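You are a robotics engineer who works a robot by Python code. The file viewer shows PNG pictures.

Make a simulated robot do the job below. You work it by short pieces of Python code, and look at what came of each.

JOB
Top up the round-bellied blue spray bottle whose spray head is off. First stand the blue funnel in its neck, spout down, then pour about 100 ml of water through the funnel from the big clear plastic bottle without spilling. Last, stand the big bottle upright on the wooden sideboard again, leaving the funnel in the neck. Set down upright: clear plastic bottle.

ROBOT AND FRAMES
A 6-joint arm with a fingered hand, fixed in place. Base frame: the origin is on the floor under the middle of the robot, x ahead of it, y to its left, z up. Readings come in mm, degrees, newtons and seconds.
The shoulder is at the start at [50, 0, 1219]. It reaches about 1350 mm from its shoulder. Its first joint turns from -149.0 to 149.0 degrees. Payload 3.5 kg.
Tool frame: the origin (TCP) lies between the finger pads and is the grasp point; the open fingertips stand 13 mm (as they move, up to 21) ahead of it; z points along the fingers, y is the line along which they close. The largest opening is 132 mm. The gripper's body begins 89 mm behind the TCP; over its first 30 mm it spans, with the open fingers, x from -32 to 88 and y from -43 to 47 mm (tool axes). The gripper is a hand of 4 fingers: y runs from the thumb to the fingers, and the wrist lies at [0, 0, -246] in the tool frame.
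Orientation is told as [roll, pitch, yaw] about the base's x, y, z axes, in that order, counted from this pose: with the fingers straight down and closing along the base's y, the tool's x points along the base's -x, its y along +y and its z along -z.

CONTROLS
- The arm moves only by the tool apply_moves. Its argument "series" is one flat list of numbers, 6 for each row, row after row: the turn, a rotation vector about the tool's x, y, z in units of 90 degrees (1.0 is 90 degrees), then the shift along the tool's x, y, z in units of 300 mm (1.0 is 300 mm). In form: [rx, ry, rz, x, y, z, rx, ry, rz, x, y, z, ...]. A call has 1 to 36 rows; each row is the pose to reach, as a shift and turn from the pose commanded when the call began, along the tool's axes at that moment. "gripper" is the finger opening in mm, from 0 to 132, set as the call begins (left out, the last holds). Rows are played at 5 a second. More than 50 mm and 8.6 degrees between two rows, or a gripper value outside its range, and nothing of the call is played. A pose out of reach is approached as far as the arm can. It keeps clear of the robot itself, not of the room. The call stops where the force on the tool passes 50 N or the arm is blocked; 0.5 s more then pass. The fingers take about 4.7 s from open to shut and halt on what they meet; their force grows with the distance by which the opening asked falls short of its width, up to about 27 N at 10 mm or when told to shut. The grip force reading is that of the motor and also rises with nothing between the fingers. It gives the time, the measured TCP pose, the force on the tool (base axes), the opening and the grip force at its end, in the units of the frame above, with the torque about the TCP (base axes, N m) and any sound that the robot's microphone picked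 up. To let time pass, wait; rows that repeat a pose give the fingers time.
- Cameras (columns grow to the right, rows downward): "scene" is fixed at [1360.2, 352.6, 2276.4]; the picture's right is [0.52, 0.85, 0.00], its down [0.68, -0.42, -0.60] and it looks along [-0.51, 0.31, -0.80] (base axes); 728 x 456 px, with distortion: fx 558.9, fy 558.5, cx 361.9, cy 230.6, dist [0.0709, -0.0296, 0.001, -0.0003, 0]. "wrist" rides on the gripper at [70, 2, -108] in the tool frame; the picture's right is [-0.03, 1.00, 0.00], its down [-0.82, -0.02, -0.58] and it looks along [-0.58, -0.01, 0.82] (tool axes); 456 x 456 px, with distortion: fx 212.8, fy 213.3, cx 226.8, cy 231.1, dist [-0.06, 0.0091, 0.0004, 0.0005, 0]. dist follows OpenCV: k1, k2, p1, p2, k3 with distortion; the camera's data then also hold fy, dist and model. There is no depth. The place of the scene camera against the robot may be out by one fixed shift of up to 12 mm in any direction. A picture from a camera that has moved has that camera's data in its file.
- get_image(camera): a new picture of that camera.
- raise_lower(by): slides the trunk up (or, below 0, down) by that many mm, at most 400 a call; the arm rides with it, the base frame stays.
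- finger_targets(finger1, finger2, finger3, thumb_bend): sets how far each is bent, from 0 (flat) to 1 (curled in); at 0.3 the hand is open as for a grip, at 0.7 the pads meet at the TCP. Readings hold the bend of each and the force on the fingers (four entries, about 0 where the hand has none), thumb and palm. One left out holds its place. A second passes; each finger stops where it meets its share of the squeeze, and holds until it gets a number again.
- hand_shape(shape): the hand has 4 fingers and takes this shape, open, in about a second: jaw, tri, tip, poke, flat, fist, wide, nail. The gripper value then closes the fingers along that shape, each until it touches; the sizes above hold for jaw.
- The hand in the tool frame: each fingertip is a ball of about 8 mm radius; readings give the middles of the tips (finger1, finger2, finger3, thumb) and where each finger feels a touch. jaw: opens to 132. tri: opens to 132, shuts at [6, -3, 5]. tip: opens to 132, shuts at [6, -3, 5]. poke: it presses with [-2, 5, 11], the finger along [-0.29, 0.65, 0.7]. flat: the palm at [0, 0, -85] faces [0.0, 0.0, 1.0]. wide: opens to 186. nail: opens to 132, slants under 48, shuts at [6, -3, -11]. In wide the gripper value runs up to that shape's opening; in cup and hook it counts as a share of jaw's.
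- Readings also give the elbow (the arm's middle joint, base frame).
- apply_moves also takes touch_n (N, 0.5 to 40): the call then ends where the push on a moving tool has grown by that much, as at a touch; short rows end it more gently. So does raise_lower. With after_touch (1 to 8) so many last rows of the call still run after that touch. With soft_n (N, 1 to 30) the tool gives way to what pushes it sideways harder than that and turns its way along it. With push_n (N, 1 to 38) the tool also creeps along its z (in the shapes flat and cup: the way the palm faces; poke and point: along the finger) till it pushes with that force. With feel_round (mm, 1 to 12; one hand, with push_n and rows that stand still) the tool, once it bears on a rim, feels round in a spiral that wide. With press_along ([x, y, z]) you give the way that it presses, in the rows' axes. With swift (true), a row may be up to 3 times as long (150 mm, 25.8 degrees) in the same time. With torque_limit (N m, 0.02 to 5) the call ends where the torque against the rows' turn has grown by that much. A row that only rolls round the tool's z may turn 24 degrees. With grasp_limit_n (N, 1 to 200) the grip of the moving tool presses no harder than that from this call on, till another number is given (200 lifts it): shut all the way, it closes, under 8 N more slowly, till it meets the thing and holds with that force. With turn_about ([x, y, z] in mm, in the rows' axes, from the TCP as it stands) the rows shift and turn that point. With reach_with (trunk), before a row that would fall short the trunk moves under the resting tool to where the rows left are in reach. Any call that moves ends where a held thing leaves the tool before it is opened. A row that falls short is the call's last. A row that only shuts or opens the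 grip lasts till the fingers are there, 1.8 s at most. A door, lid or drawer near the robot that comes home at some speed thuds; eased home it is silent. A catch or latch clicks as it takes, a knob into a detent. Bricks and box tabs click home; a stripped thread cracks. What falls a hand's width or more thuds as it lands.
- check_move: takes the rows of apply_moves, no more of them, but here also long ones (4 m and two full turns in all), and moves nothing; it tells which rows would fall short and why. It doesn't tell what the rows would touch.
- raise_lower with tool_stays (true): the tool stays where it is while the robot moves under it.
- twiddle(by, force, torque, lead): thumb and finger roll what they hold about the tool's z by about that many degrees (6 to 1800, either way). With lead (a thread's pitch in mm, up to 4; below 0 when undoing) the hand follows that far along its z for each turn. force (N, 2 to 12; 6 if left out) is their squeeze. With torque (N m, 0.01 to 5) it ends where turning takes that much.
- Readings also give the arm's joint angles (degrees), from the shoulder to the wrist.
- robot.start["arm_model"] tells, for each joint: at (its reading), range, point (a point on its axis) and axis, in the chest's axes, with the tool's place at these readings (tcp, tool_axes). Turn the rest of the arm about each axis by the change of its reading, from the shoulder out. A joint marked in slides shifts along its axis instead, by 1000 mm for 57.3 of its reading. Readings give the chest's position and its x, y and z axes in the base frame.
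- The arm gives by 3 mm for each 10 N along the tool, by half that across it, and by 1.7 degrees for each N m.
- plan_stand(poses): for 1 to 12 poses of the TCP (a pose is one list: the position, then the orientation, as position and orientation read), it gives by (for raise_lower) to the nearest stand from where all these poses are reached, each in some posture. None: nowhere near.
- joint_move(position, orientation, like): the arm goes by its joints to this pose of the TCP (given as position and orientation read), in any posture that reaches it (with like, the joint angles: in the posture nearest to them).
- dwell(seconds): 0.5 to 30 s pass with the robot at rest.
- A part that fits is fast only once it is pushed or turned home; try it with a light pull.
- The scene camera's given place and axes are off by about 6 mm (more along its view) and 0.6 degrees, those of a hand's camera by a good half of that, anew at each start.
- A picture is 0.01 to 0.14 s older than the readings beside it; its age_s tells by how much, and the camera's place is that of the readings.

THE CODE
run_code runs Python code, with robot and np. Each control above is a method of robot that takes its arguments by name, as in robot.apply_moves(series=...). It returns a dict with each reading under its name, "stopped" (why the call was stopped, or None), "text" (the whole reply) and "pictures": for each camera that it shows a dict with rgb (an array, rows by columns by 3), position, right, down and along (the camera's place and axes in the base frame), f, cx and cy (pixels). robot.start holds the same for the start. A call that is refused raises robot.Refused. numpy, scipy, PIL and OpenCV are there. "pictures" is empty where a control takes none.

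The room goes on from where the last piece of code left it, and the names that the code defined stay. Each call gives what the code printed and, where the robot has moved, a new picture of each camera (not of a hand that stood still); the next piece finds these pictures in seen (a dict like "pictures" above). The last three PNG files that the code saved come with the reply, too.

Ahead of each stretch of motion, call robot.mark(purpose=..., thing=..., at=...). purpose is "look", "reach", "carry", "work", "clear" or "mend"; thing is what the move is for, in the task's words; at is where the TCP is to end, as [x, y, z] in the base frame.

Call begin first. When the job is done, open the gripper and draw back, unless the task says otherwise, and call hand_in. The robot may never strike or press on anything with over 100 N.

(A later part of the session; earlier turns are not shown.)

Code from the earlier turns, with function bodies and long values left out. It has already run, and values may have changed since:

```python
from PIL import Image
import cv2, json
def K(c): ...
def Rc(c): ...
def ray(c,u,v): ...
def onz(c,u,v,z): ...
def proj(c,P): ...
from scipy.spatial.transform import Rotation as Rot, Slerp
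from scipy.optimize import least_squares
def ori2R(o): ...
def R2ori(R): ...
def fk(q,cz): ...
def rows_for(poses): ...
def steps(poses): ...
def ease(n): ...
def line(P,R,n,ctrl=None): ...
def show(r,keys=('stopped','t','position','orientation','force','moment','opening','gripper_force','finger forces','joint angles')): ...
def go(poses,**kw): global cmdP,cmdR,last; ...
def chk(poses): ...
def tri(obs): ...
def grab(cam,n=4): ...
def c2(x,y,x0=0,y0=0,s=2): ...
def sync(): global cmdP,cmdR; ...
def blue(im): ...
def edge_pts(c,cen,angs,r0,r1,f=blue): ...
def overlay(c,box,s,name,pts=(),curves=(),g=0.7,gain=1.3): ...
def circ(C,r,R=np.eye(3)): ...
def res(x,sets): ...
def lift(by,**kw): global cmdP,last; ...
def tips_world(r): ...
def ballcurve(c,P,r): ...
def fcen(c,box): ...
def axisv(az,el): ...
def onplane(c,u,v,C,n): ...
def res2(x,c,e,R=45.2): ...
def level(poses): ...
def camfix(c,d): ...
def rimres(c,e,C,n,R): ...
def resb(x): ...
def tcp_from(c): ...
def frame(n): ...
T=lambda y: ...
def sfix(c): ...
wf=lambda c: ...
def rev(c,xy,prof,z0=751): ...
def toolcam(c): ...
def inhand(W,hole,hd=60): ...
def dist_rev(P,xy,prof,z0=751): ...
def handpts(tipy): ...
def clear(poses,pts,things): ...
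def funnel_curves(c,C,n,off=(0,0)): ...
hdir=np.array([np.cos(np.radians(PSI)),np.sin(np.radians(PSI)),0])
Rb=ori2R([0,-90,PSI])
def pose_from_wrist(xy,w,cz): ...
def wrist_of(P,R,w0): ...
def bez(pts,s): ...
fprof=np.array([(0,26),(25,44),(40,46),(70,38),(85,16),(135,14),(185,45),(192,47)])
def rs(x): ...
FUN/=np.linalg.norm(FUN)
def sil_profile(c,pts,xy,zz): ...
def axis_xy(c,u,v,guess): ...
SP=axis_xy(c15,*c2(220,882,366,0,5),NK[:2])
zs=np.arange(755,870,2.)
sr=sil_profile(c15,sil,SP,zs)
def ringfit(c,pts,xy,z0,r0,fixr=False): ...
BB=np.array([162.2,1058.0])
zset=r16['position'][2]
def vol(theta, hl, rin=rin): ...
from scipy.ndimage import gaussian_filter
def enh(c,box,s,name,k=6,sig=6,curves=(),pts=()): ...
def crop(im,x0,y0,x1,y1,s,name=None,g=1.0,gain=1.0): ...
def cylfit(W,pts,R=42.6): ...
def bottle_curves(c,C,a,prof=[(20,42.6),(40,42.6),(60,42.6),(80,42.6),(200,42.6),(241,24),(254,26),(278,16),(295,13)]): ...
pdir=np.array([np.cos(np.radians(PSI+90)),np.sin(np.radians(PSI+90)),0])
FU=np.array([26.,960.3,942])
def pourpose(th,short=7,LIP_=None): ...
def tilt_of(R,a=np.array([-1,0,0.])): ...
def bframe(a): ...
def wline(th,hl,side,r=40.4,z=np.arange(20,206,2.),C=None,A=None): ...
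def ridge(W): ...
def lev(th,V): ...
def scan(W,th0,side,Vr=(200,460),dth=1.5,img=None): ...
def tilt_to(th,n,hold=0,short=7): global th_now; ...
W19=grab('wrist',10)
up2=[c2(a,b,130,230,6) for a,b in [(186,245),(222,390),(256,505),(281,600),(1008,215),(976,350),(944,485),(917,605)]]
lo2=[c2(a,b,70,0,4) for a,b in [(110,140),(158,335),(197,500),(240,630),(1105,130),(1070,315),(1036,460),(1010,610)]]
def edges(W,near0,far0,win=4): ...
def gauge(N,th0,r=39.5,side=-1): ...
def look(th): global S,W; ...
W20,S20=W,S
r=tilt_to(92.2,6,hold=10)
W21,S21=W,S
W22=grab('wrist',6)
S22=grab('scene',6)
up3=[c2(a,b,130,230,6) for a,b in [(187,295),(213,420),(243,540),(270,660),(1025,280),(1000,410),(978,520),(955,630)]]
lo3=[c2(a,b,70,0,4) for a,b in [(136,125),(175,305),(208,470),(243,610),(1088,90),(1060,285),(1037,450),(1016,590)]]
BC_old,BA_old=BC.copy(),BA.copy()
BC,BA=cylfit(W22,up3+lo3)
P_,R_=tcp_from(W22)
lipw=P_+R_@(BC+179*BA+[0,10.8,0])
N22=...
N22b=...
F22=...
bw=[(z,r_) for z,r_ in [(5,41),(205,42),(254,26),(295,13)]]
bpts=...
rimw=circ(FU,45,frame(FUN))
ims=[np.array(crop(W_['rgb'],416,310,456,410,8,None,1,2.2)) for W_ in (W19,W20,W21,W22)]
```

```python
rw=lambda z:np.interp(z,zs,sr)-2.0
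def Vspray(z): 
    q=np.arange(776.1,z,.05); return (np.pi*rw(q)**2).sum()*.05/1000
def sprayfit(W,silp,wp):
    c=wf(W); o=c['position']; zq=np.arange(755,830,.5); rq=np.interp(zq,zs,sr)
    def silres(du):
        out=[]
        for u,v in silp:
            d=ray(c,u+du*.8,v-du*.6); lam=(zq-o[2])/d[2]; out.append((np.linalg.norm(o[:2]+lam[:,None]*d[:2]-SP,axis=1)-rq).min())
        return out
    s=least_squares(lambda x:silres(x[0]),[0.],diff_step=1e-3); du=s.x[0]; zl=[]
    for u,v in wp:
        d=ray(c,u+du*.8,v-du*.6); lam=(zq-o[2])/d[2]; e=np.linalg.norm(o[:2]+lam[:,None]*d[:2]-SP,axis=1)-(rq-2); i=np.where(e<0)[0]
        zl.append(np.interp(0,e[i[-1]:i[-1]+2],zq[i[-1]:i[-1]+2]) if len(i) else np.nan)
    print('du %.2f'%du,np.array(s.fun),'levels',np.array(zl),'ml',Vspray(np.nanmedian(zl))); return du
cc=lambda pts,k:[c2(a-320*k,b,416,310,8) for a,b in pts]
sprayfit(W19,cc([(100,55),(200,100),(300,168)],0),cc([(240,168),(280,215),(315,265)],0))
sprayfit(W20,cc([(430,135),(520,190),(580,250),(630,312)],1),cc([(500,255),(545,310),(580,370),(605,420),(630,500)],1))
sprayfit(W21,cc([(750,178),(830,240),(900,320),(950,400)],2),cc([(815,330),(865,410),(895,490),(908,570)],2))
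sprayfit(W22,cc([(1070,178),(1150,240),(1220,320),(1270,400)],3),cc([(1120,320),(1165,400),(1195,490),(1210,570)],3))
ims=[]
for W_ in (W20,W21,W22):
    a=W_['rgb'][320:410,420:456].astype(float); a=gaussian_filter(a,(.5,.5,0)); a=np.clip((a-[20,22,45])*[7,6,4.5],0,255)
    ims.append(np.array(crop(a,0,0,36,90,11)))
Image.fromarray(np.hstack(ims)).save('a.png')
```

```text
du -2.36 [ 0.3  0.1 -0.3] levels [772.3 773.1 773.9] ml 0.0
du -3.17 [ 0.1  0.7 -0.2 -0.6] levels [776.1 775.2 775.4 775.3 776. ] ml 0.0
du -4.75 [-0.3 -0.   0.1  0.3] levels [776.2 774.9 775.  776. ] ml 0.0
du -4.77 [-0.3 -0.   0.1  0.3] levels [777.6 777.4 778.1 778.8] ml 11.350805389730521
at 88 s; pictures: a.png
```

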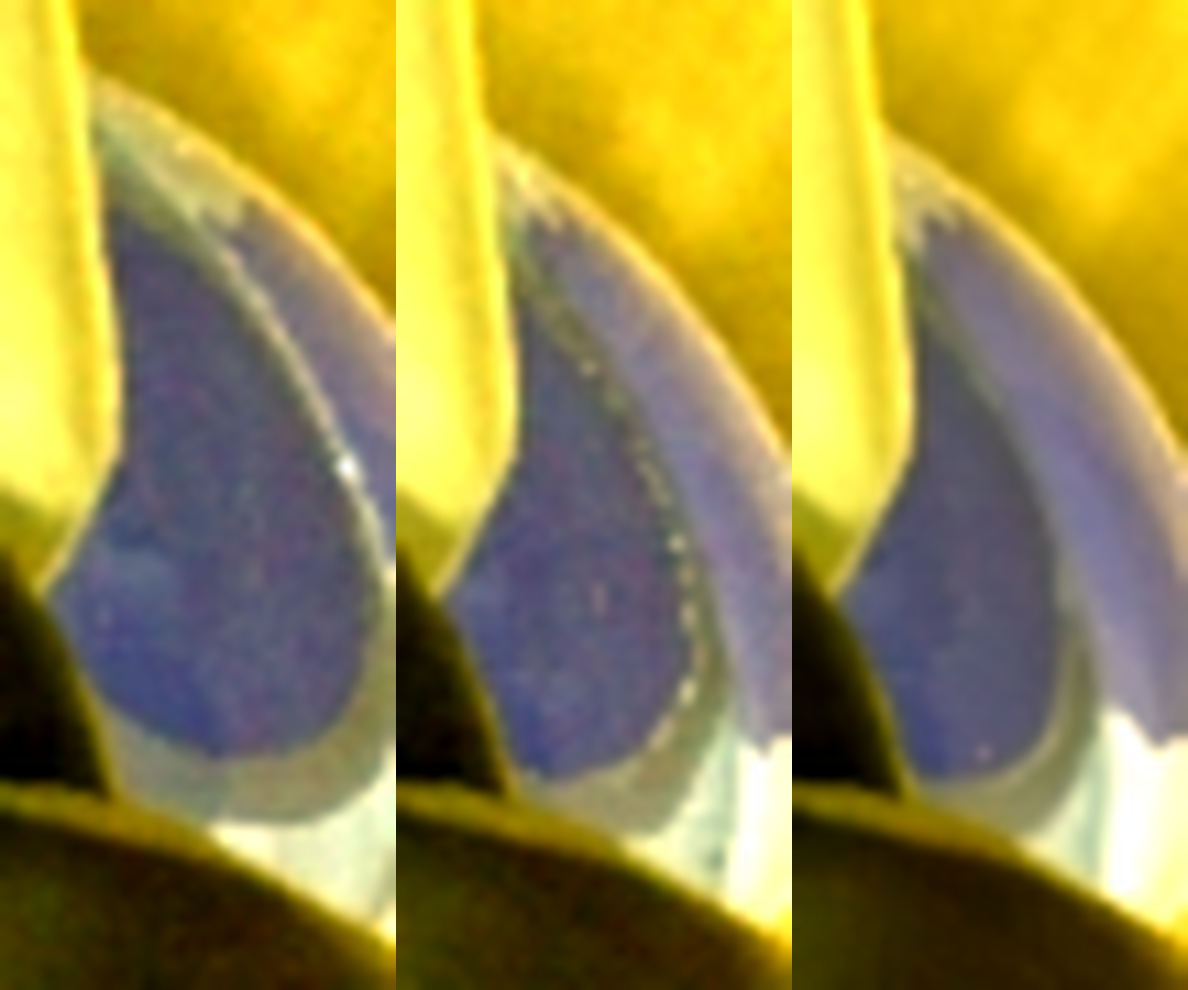

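```python
def ortho(W,z=778,s=8):
    c=wf(W); v=SP-c['position'][:2]; v=np.array([-1.,-0.2]); v/=np.linalg.norm(v); u=np.array([v[1],-v[0]])
    a,b=np.meshgrid(np.arange(-55,55,1/s),np.arange(0,-65,-1/s))
    P=np.c_[SP+a.reshape(-1,1)*u+b.reshape(-1,1)*v,np.full(a.size,z)]
    q=proj(c,P).reshape(*a.shape,2).astype(np.float32)
    im=cv2.remap(W['rgb'].astype(np.float32),q[...,0],q[...,1],cv2.INTER_CUBIC)
    im=np.clip((im-[20,22,40])*[5,4.5,3.5],0,255).astype(np.uint8)
    for k in range(0,65,10): im[k*s,::6]=255
    return im
ims=[ortho(W_,s=6) for W_ in (W19,W20,W21,W22)]
Image.fromarray(np.vstack([np.hstack(ims[:2]),np.hstack(ims[2:])])).save('a.png')
for W_ in (W19,W20,W21,W22): print(W_['position'],tcp_from(W_)[0],tilt_of(tcp_from(W_)[1]))
```

```text
[ 295.3 1022.9  981.9] [ 175.7 1072.1  985.1] 88.03539888230243
[ 295.4 1023.7  986. ] [ 175.7 1072.6  986.1] 90.69314743516311
[ 296.1 1023.4  986.5] [ 176.5 1072.6  984.9] 91.97222899978114
[ 296.1 1023.4  986.5] [ 176.5 1072.6  984.9] 91.98021812758549
at 88 s; pictures: a.png
```

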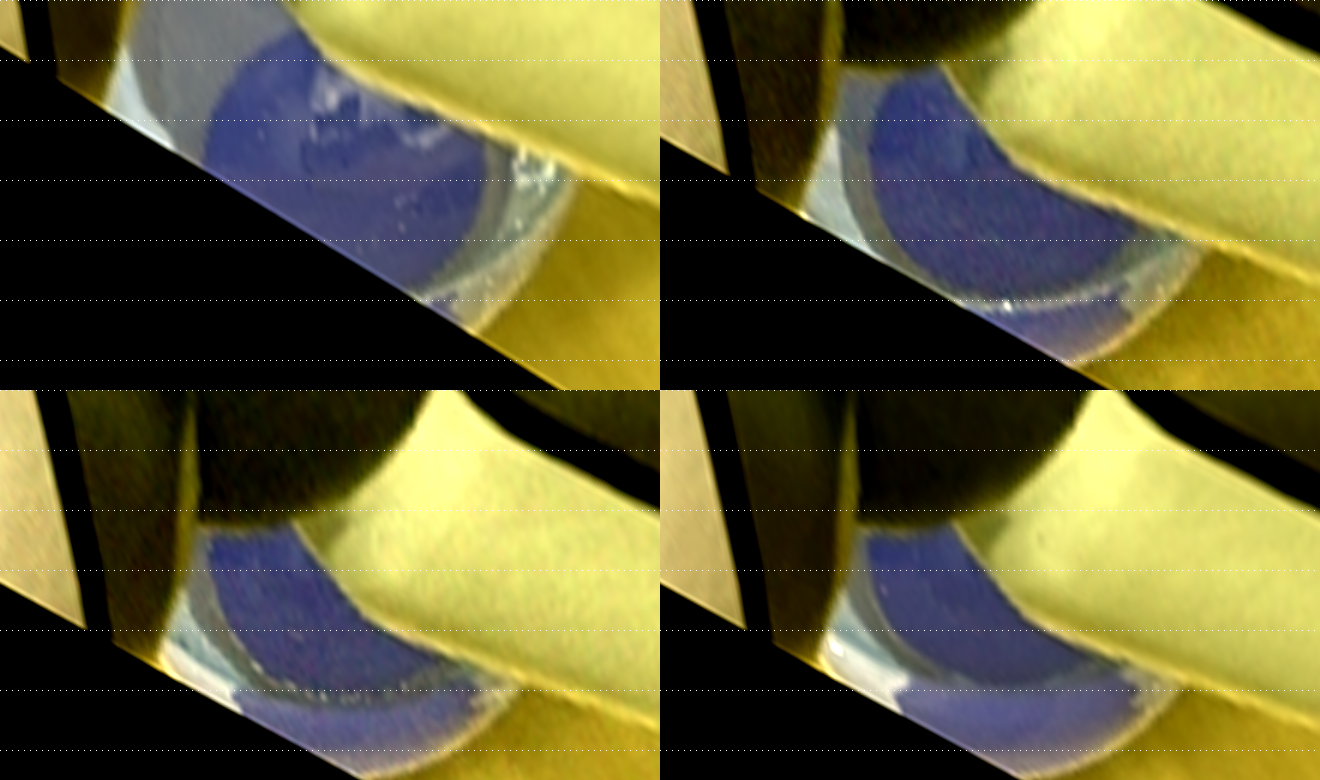

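```python
LIP=np.array([-178,12,-25.])
r=tilt_to(93.15,9,hold=14,short=6)
W23=grab('wrist',1); S23=grab('scene',1); r23=r
print(r['fingertips'])
enh(W23,(70,0,370,200),4,'a.png',5,sig=10,pts=lo3+list(N22)+list(F22))
enh(W23,(130,230,320,390),6,'b.png',4,pts=up3+list(N22)+list(F22))
A=np.array(crop(S23['rgb'],285,105,351,175,10,None,0.9,2)); Bm=np.vstack([ortho(W22,s=6),ortho(W23,s=6)])
A=np.vstack([A,np.zeros((Bm.shape[0]-A.shape[0],A.shape[1],3),np.uint8)])
Image.fromarray(np.hstack([A,Bm])).save('c.png')
```

```text
{'stopped': None, 't': 95.3, 'position': [161.7, 1085.2, 986.3], 'orientation': [-89.8, 2.7, -145.2], 'force': [-0.3, 0.9, -3.7], 'moment': [0.04, -0.04, 0.02], 'opening': 66.5, 'gripper_force': 17.1, 'finger forces': [19.6, 16.4, 15.0, 0.0, 17.3, 0.1], 'joint angles': [-74.0, 0.0, 11.8, 13.4, -90.1, 50.7, -92.7]}
tilt 92.7 mean [0.17, 0.1, -3.21] []
[[18.1, 41.3, 5.2], [-18.2, 39.6, 5.1], [-18.3, -39.1, 4.7], [19.4, -41.2, 5.1]]
at 95 s; pictures: scene, wrist, a.png, b.png, c.png
```

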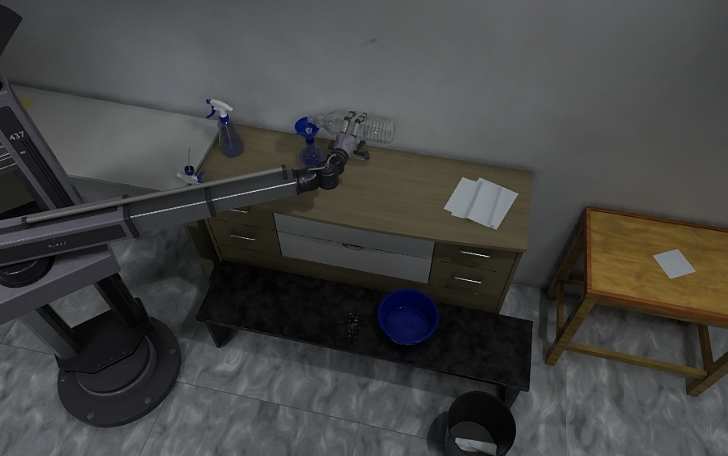

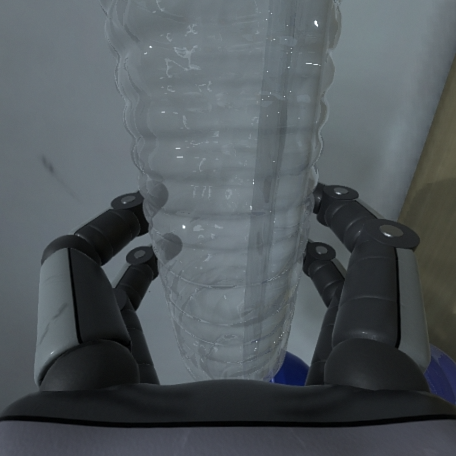

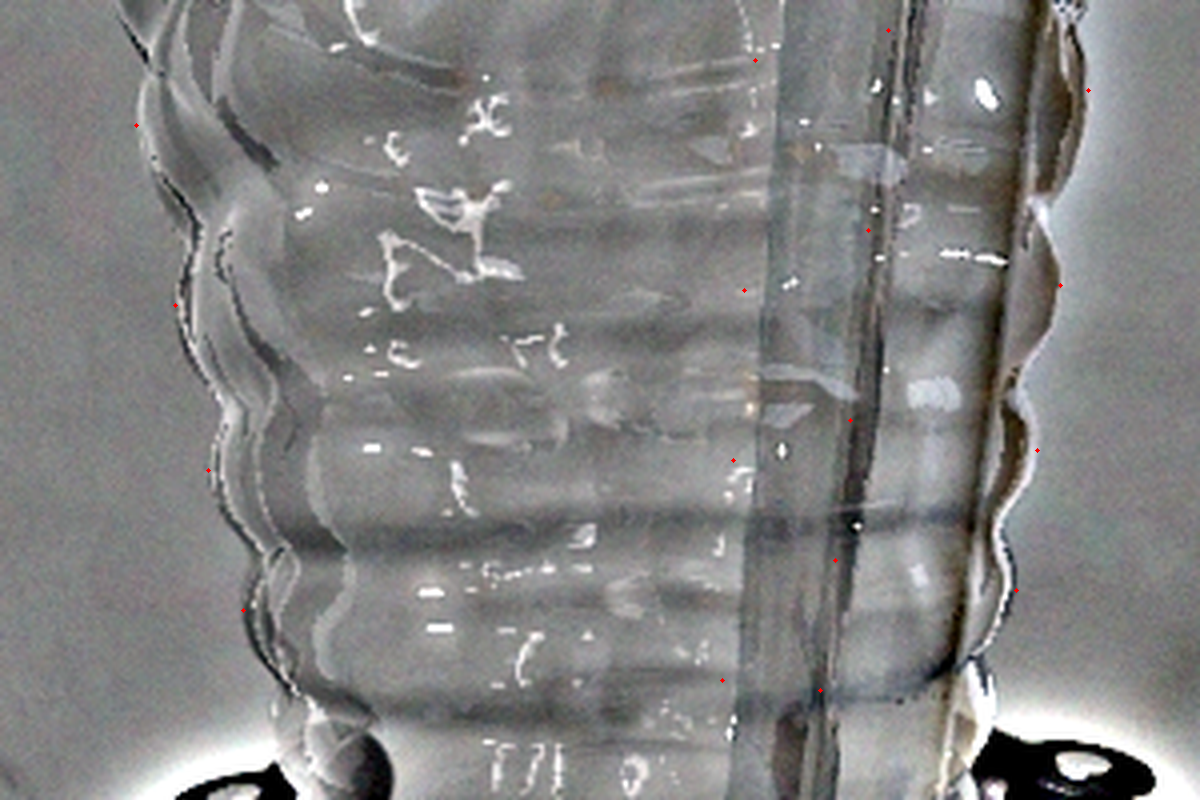

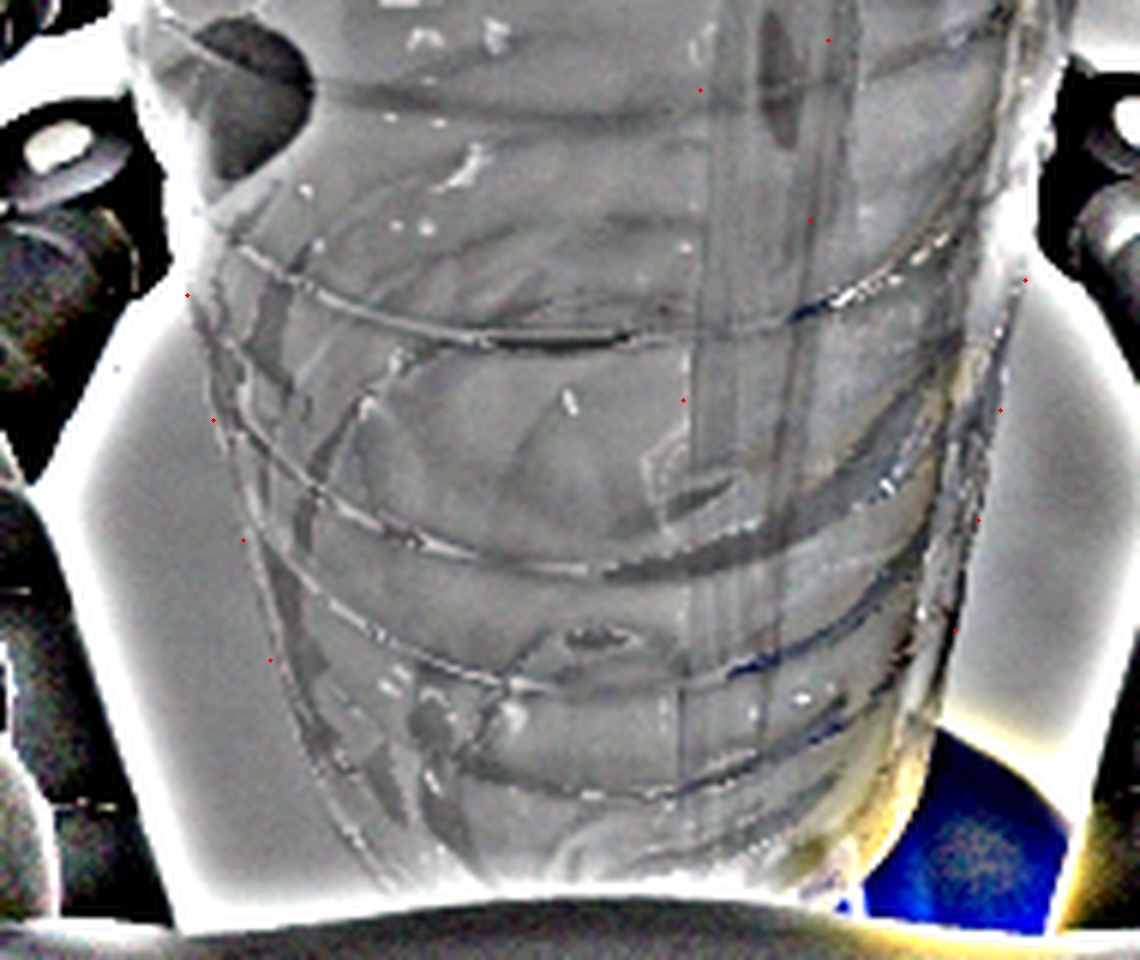

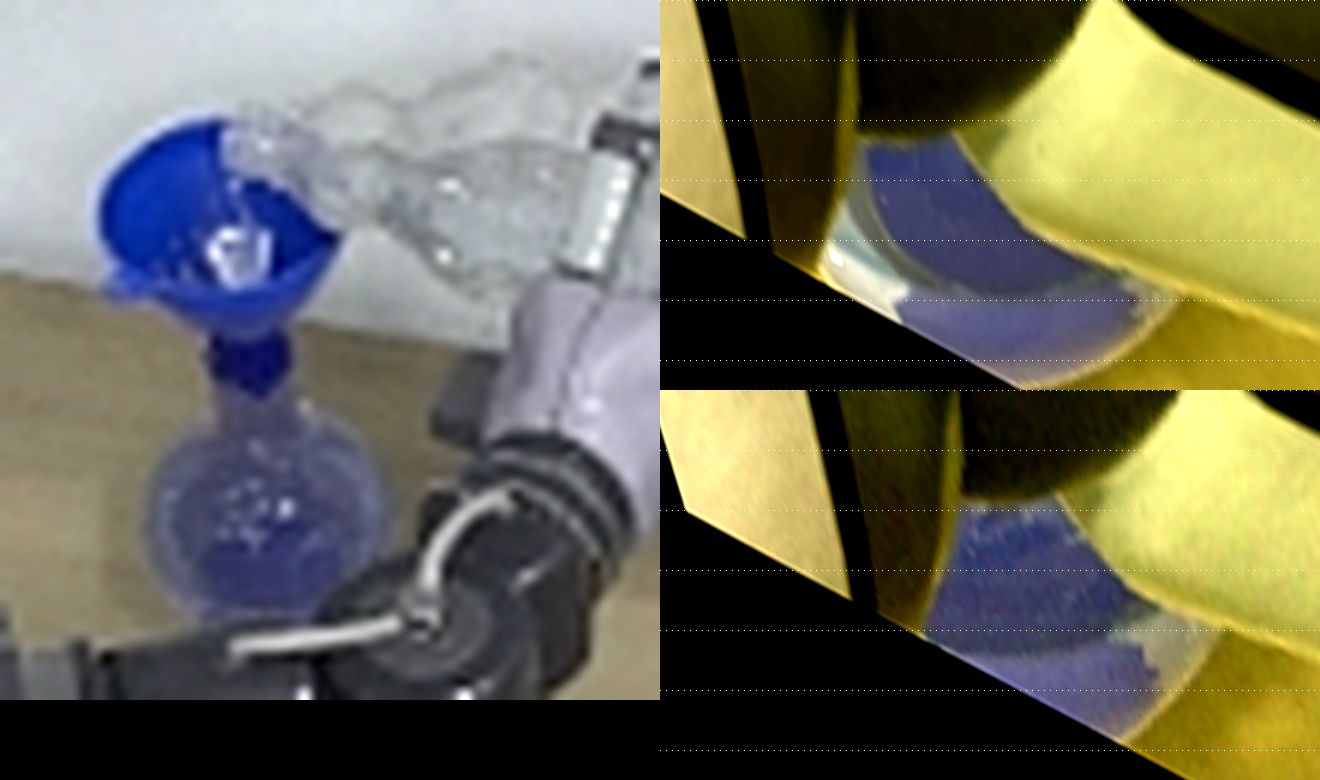

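```python
N23=np.array([c2(a,b,70,0,4) for a,b in [(925,30),(900,200),(876,420),(853,570),(838,740)]]+[c2(858,60,130,230,6),c2(842,200,130,230,6)])
N23b=np.array([c2(a,b,70,0,4) for a,b in [(893,30),(872,200),(850,420),(830,570),(815,740)]]+[c2(828,60,130,230,6),c2(812,200,130,230,6)])
F23=np.array([c2(a,b,70,0,4) for a,b in [(783,40),(768,260),(757,440),(740,640)]]+[c2(712,60,130,230,6),c2(690,390,130,230,6)])
gauge(N23,93,38.5); gauge(N23b,93,38.5); gauge(F23,93,39.5,1)
print('W21'); gauge(np.array([c2(a,b,70,0,3) for a,b in [(561,60),(552,250),(543,430),(533,600),(523,780),(517,900)]]),92.2,39.5,1)
b_,a_=BC,BA; BC,BA=BC_old,BA_old
print('W20'); gauge(np.array([c2(a,b,70,0,3) for a,b in [(543,60),(536,250),(531,430),(526,600),(521,780),(518,900)]]),90.5,39.5,1)
BC,BA=b_,a_
def orthoXY(px,py,s=6):
    v=np.array([-1.,-0.2]); v/=np.linalg.norm(v); u=np.array([v[1],-v[0]]); return np.r_[SP+(px/s-55)*u-py/s*v,778]
def via(W,pts): return [proj(wf(W),orthoXY(*q))[0] for q in pts]
sprayfit(W20,via(W20,[(415,365),(480,332),(530,280)]),via(W20,[(345,309),(400,308),(450,292)]))
sprayfit(W22,via(W22,[(400,385),(460,357),(515,307)]),via(W22,[(300,288),(350,295),(400,292)]))
sprayfit(W23,via(W23,[(470,350),(520,310),(562,250)]),via(W23,[(330,268),(380,267),(430,256)]))
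```

```text
r 38.5 tilt 92.15 level -10.46 V 275 mad 0.27
r 38.5 tilt 92.20 level -8.00 V 318 mad 0.12
r 39.5 tilt 92.46 level -9.02 V 285 mad 0.16
W21
r 39.5 tilt 91.95 level -7.74 V 337 mad 0.15
W20
r 39.5 tilt 90.19 level -12.72 V 339 mad 0.14
du -3.53 [-0.5  0.3  0.3] levels [775.2 774.2 774.2] ml 0.0
du -4.87 [ 0.4 -0.  -0.4] levels [780.2 779.7 779.4] ml 23.187784164149782
du -5.05 [ 0.   0.2 -0.3] levels [783.9 783.8 783.8] ml 49.81041598360176
at 95 s; pictures: none, as the robot has not moved
```

```python
d=robot.dwell(seconds=2); W24=grab('wrist',1); S24=grab('scene',1); print(d['t'],d['mean force'],d['fingertips'],d['orientation'])
enh(W24,(70,0,370,200),4,'a.png',5,sig=10,pts=lo3+list(N23)+list(F23))
enh(W24,(130,230,320,390),6,'b.png',4,pts=up3+list(N23)+list(F23))
A=np.array(crop(S24['rgb'],285,105,351,175,10,None,0.9,2)); Bm=np.vstack([ortho(W23,s=6),ortho(W24,s=6)])
A=np.vstack([A,np.zeros((Bm.shape[0]-A.shape[0],A.shape[1],3),np.uint8)])
Image.fromarray(np.hstack([A,Bm])).save('c.png')
```

```text
100.3 [-0.2, 0.12, -3.06] [[18.1, 41.3, 5.2], [-18.2, 39.6, 5.1], [-18.3, -39.1, 4.7], [19.4, -41.2, 5.1]] [-89.8, 2.7, -145.2]
at 101 s; pictures: scene, wrist, a.png, b.png, c.png
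```

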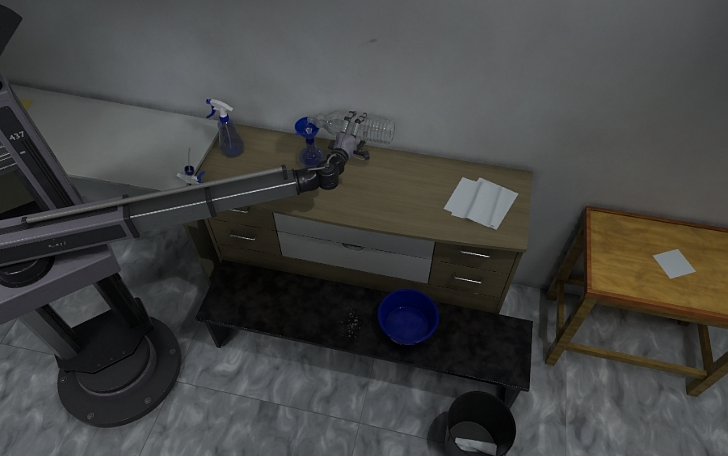

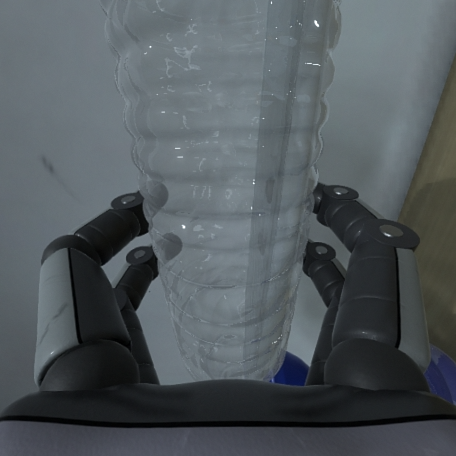

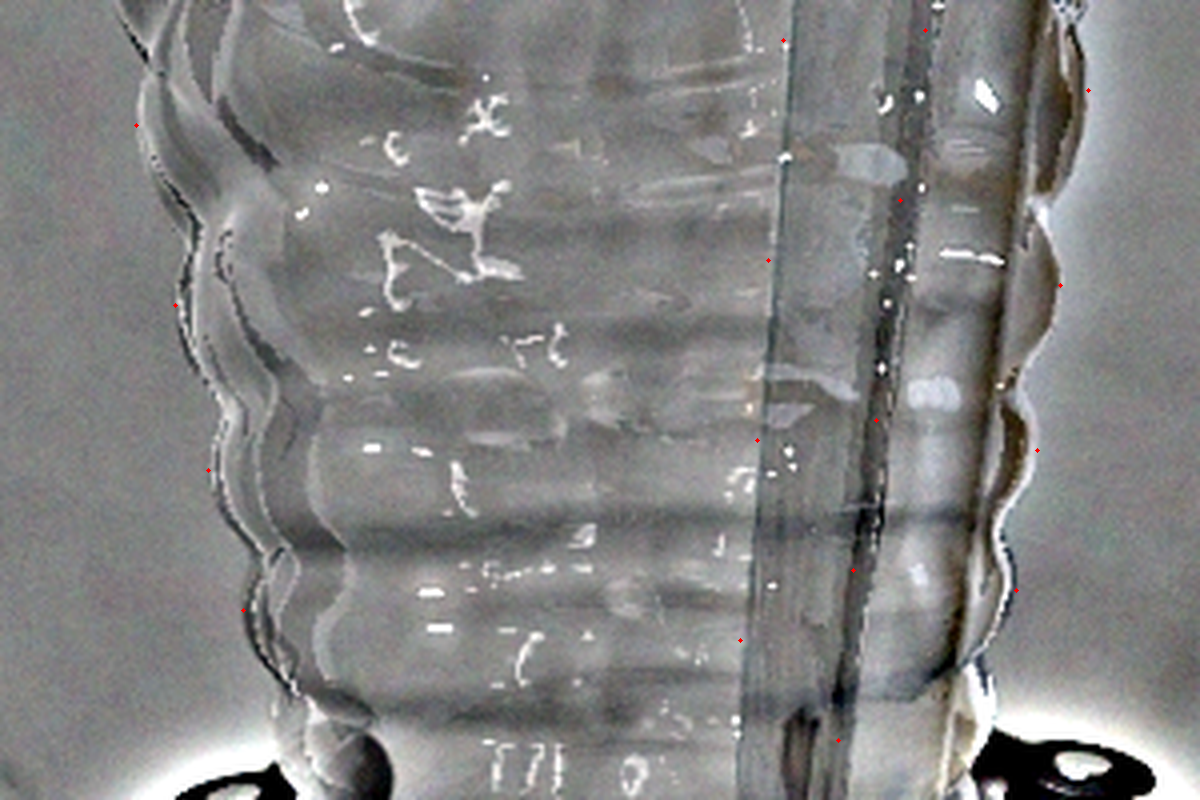

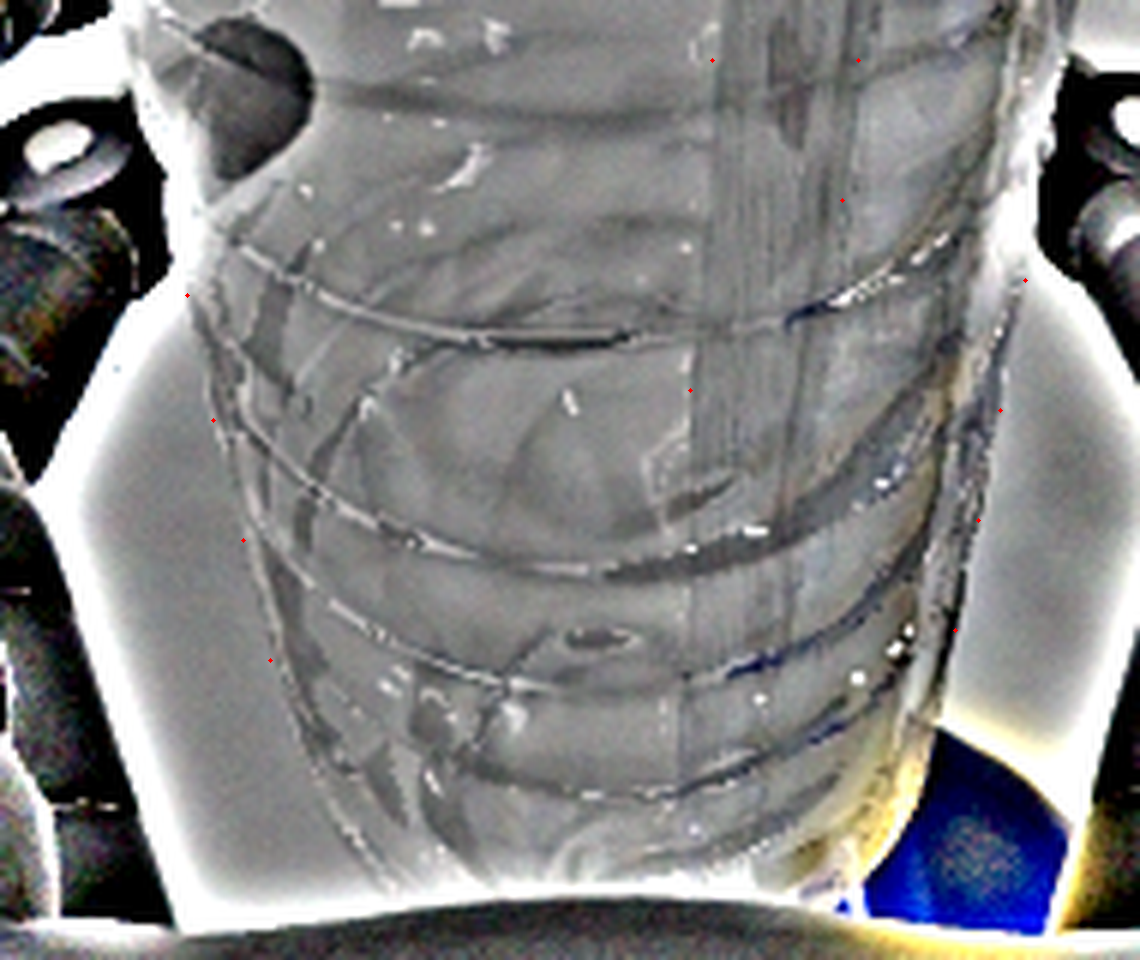

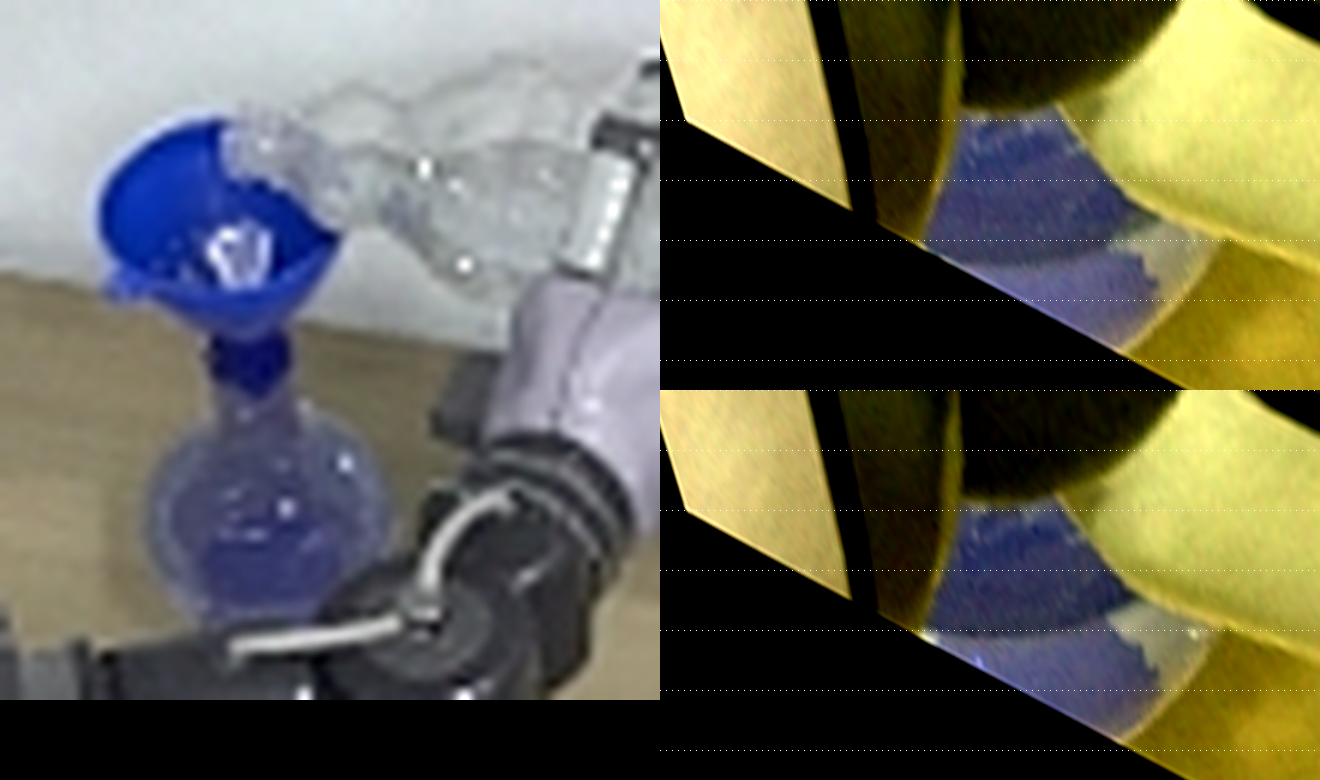

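```python
r=tilt_to(88,7,short=6)
d=robot.dwell(seconds=6); dw1=d; print(d['t'],d['mean force'],d['fingertips'],d['orientation'])
W25=grab('wrist',6); S25=grab('scene',4)
enh(W25,(70,0,370,200),4,'a.png',5,sig=10,pts=lo3)
enh(W25,(130,230,320,390),6,'b.png',4,pts=up3)
A=np.array(crop(S25['rgb'],285,105,351,175,10,None,0.9,2)); Bm=np.vstack([ortho(W19,s=6),ortho(W25,s=6)])
A=np.vstack([A,np.zeros((Bm.shape[0]-A.shape[0],A.shape[1],3),np.uint8)])
Image.fromarray(np.hstack([A,Bm])).save('c.png')
tn=scan(W25,88.3,-1,Vr=(200,380),dth=.9)
q=wline(*tn,-1); N,F=edges(W25,np.interp([0,300],q[:,1],q[:,0]),(250,250),win=2.5); g=gauge(N,88.3,38.5)
```

```text
{'stopped': None, 't': 105.0, 'position': [163.2, 1088.0, 985.9], 'orientation': [-90.0, -2.2, -145.2], 'force': [0.5, 0.6, -2.7], 'moment': [-0.03, 0.05, -0.02], 'opening': 66.5, 'gripper_force': 17.0, 'finger forces': [19.6, 16.0, 15.1, 0.0, 17.1, 0.0], 'joint angles': [-74.0, 0.0, 11.9, 13.4, -90.0, 50.8, -87.8]}
tilt 87.8 mean None []
111.1 [0.16, 0.06, -3.06] [[18.1, 41.3, 5.2], [-18.2, 39.6, 5.1], [-18.3, -39.1, 4.7], [19.4, -41.2, 5.1]] [-90.0, -2.1, -145.1]
side -1 score 0.0432 tilt 87.40 level -24.95 V 272
r 38.5 tilt 87.88 level -23.26 V 275 mad 0.27
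at 111 s; pictures: scene, wrist, a.png, b.png, c.png
```

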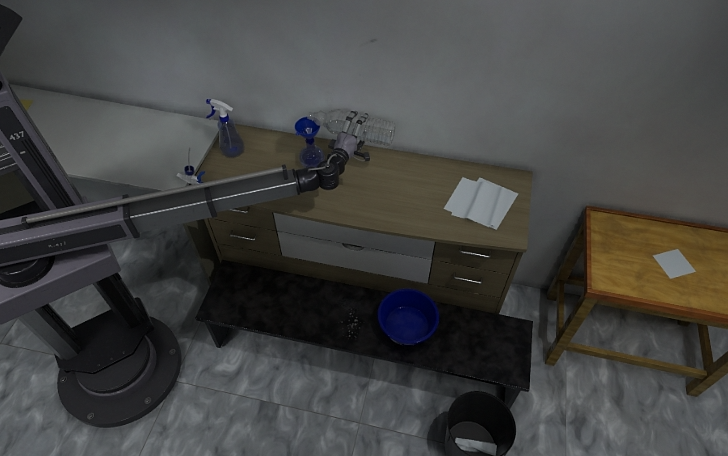

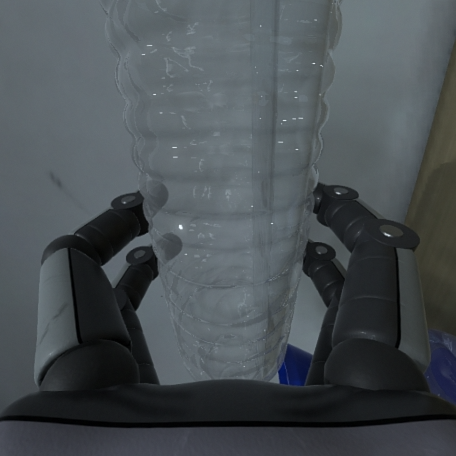

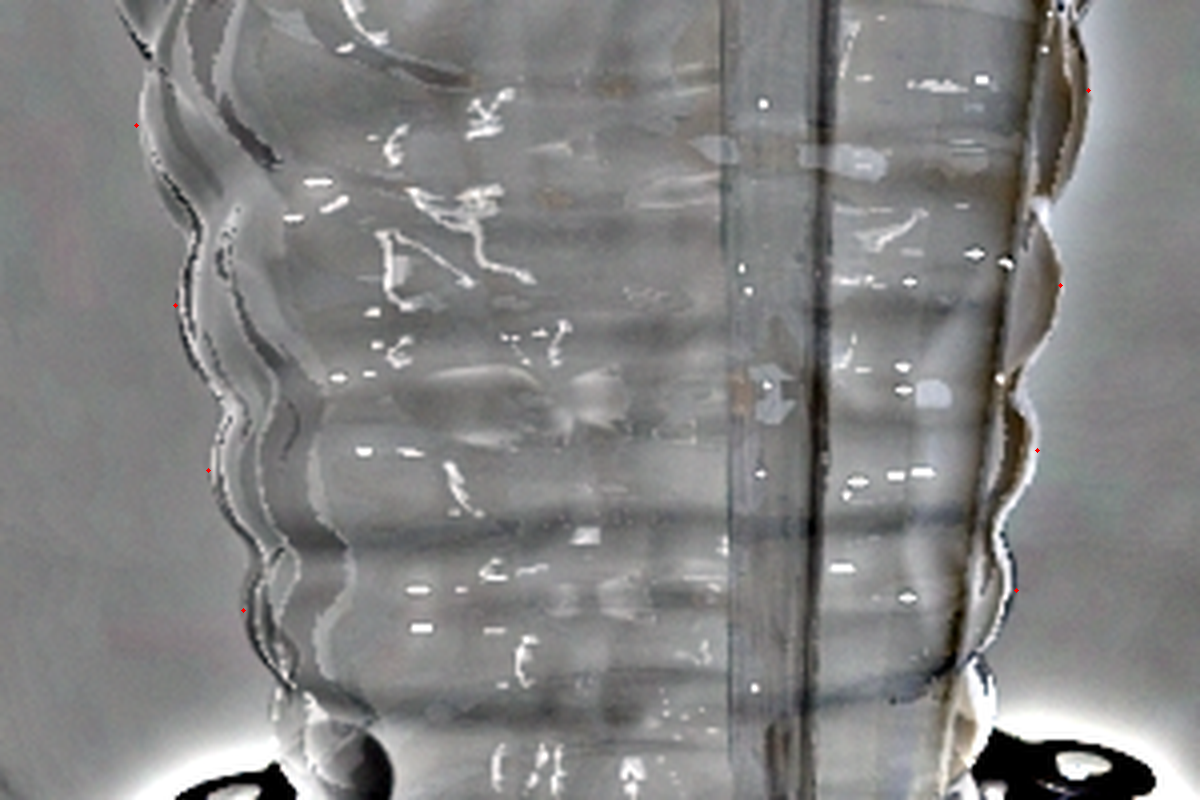

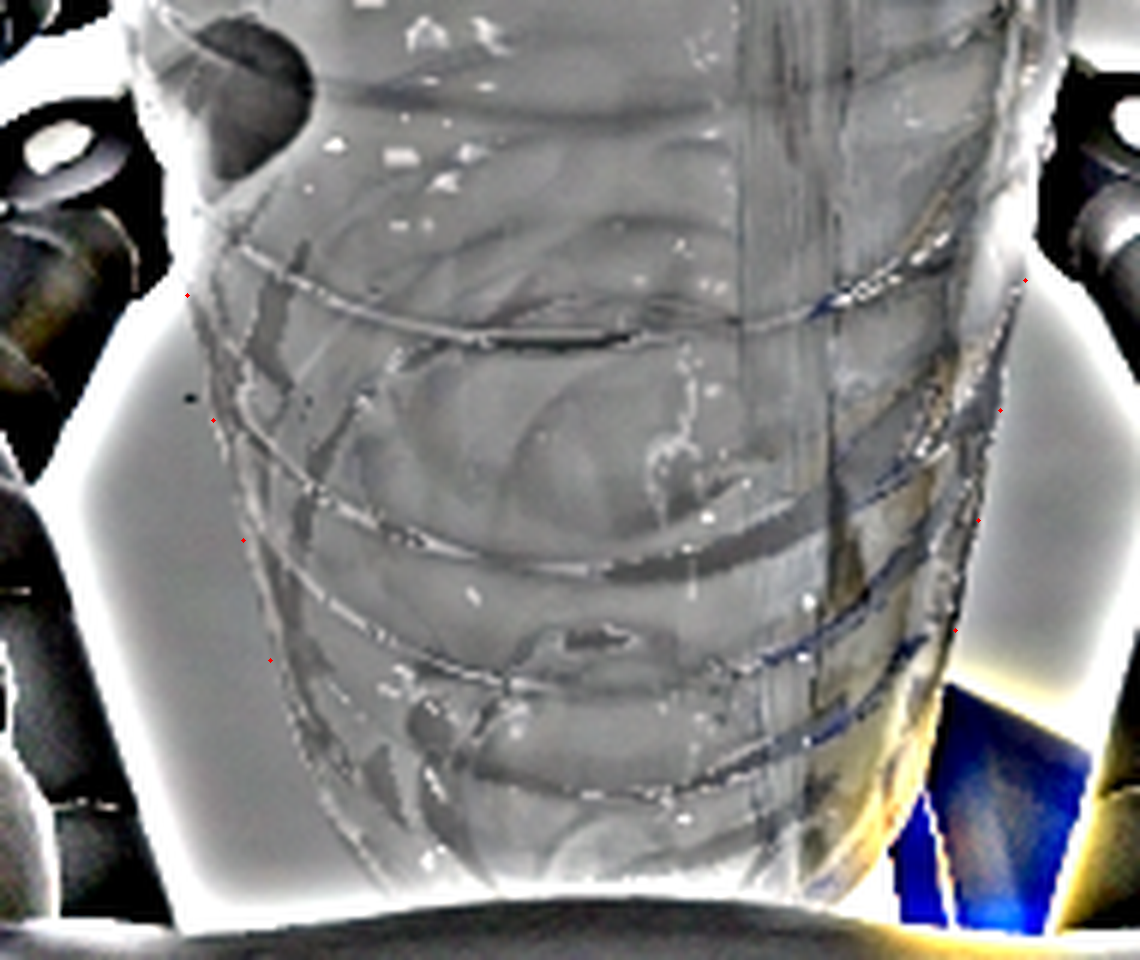

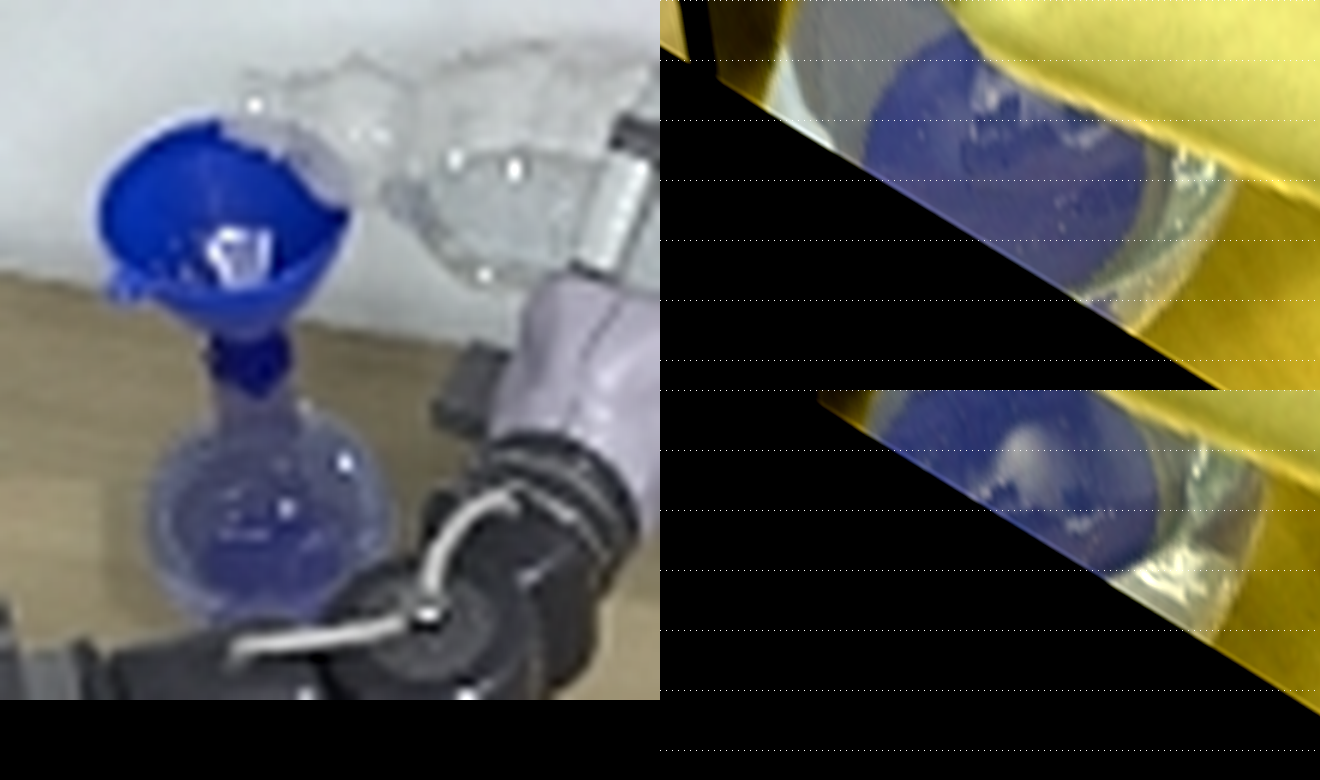

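```python
def upright_pose(BC,BA):
    v=Rb@BA; ax=np.cross(v,[0,0,1.]); R=Rot.from_rotvec(ax/np.linalg.norm(ax)*np.arccos(v[2])).as_matrix()@Rb
    P=np.array([*BB,zset])-R@BC; return P,R
Pu,Ru=upright_pose(BC,BA); print(Pu,R2ori(Ru))
poses=level(line(Pu,Ru,24)); print(steps(poses),clear(poses,np.vstack([handpts(44),bpts[::3]]),[(FU[:2],fprof)]))
msg=chk(poses); print(msg)
if msg.startswith('every'):
    robot.mark(purpose='carry',thing='big clear plastic bottle',at=[float(v) for v in Pu])
    r=go(poses); print(r['fingertips'])
    W26=grab('wrist',6); S26=grab('scene',4); r26=r
    enh(W26,(70,0,370,200),4,'a.png',7,sig=8,pts=lo3)
    enh(W26,(130,230,320,390),6,'b.png',4,pts=up3)
    overlay(S26,(275,75,395,200),8,'c.png',g=1,gain=1.8)
```

```text
[ 159.2 1063.9  866.3] [  2.4 -84.1 122.6]
(np.float64(2.3687273878645434), np.float64(5.770035558779424)) [np.float64(22.62978044641818), np.float64(98.77469398122753)]
every row is in reach
{'stopped': None, 't': 116.1, 'position': [159.8, 1065.1, 961.5], 'orientation': [2.0, -84.2, 123.1], 'force': [-0.5, 0.4, -3.6], 'moment': [0.01, 0.01, -0.02], 'opening': 66.4, 'gripper_force': 16.1, 'finger forces': [18.2, 15.2, 15.0, 0.1, 17.8, 0.0], 'joint angles': [-73.8, 0.0, 11.3, 12.8, -97.4, 51.6, 4.8]}
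[[18.1, 41.3, 5.2], [-18.2, 39.6, 5.1], [-18.3, -39.1, 4.7], [19.0, -42.6, 4.6]]
at 116 s; pictures: scene, wrist, a.png, b.png, c.png
```

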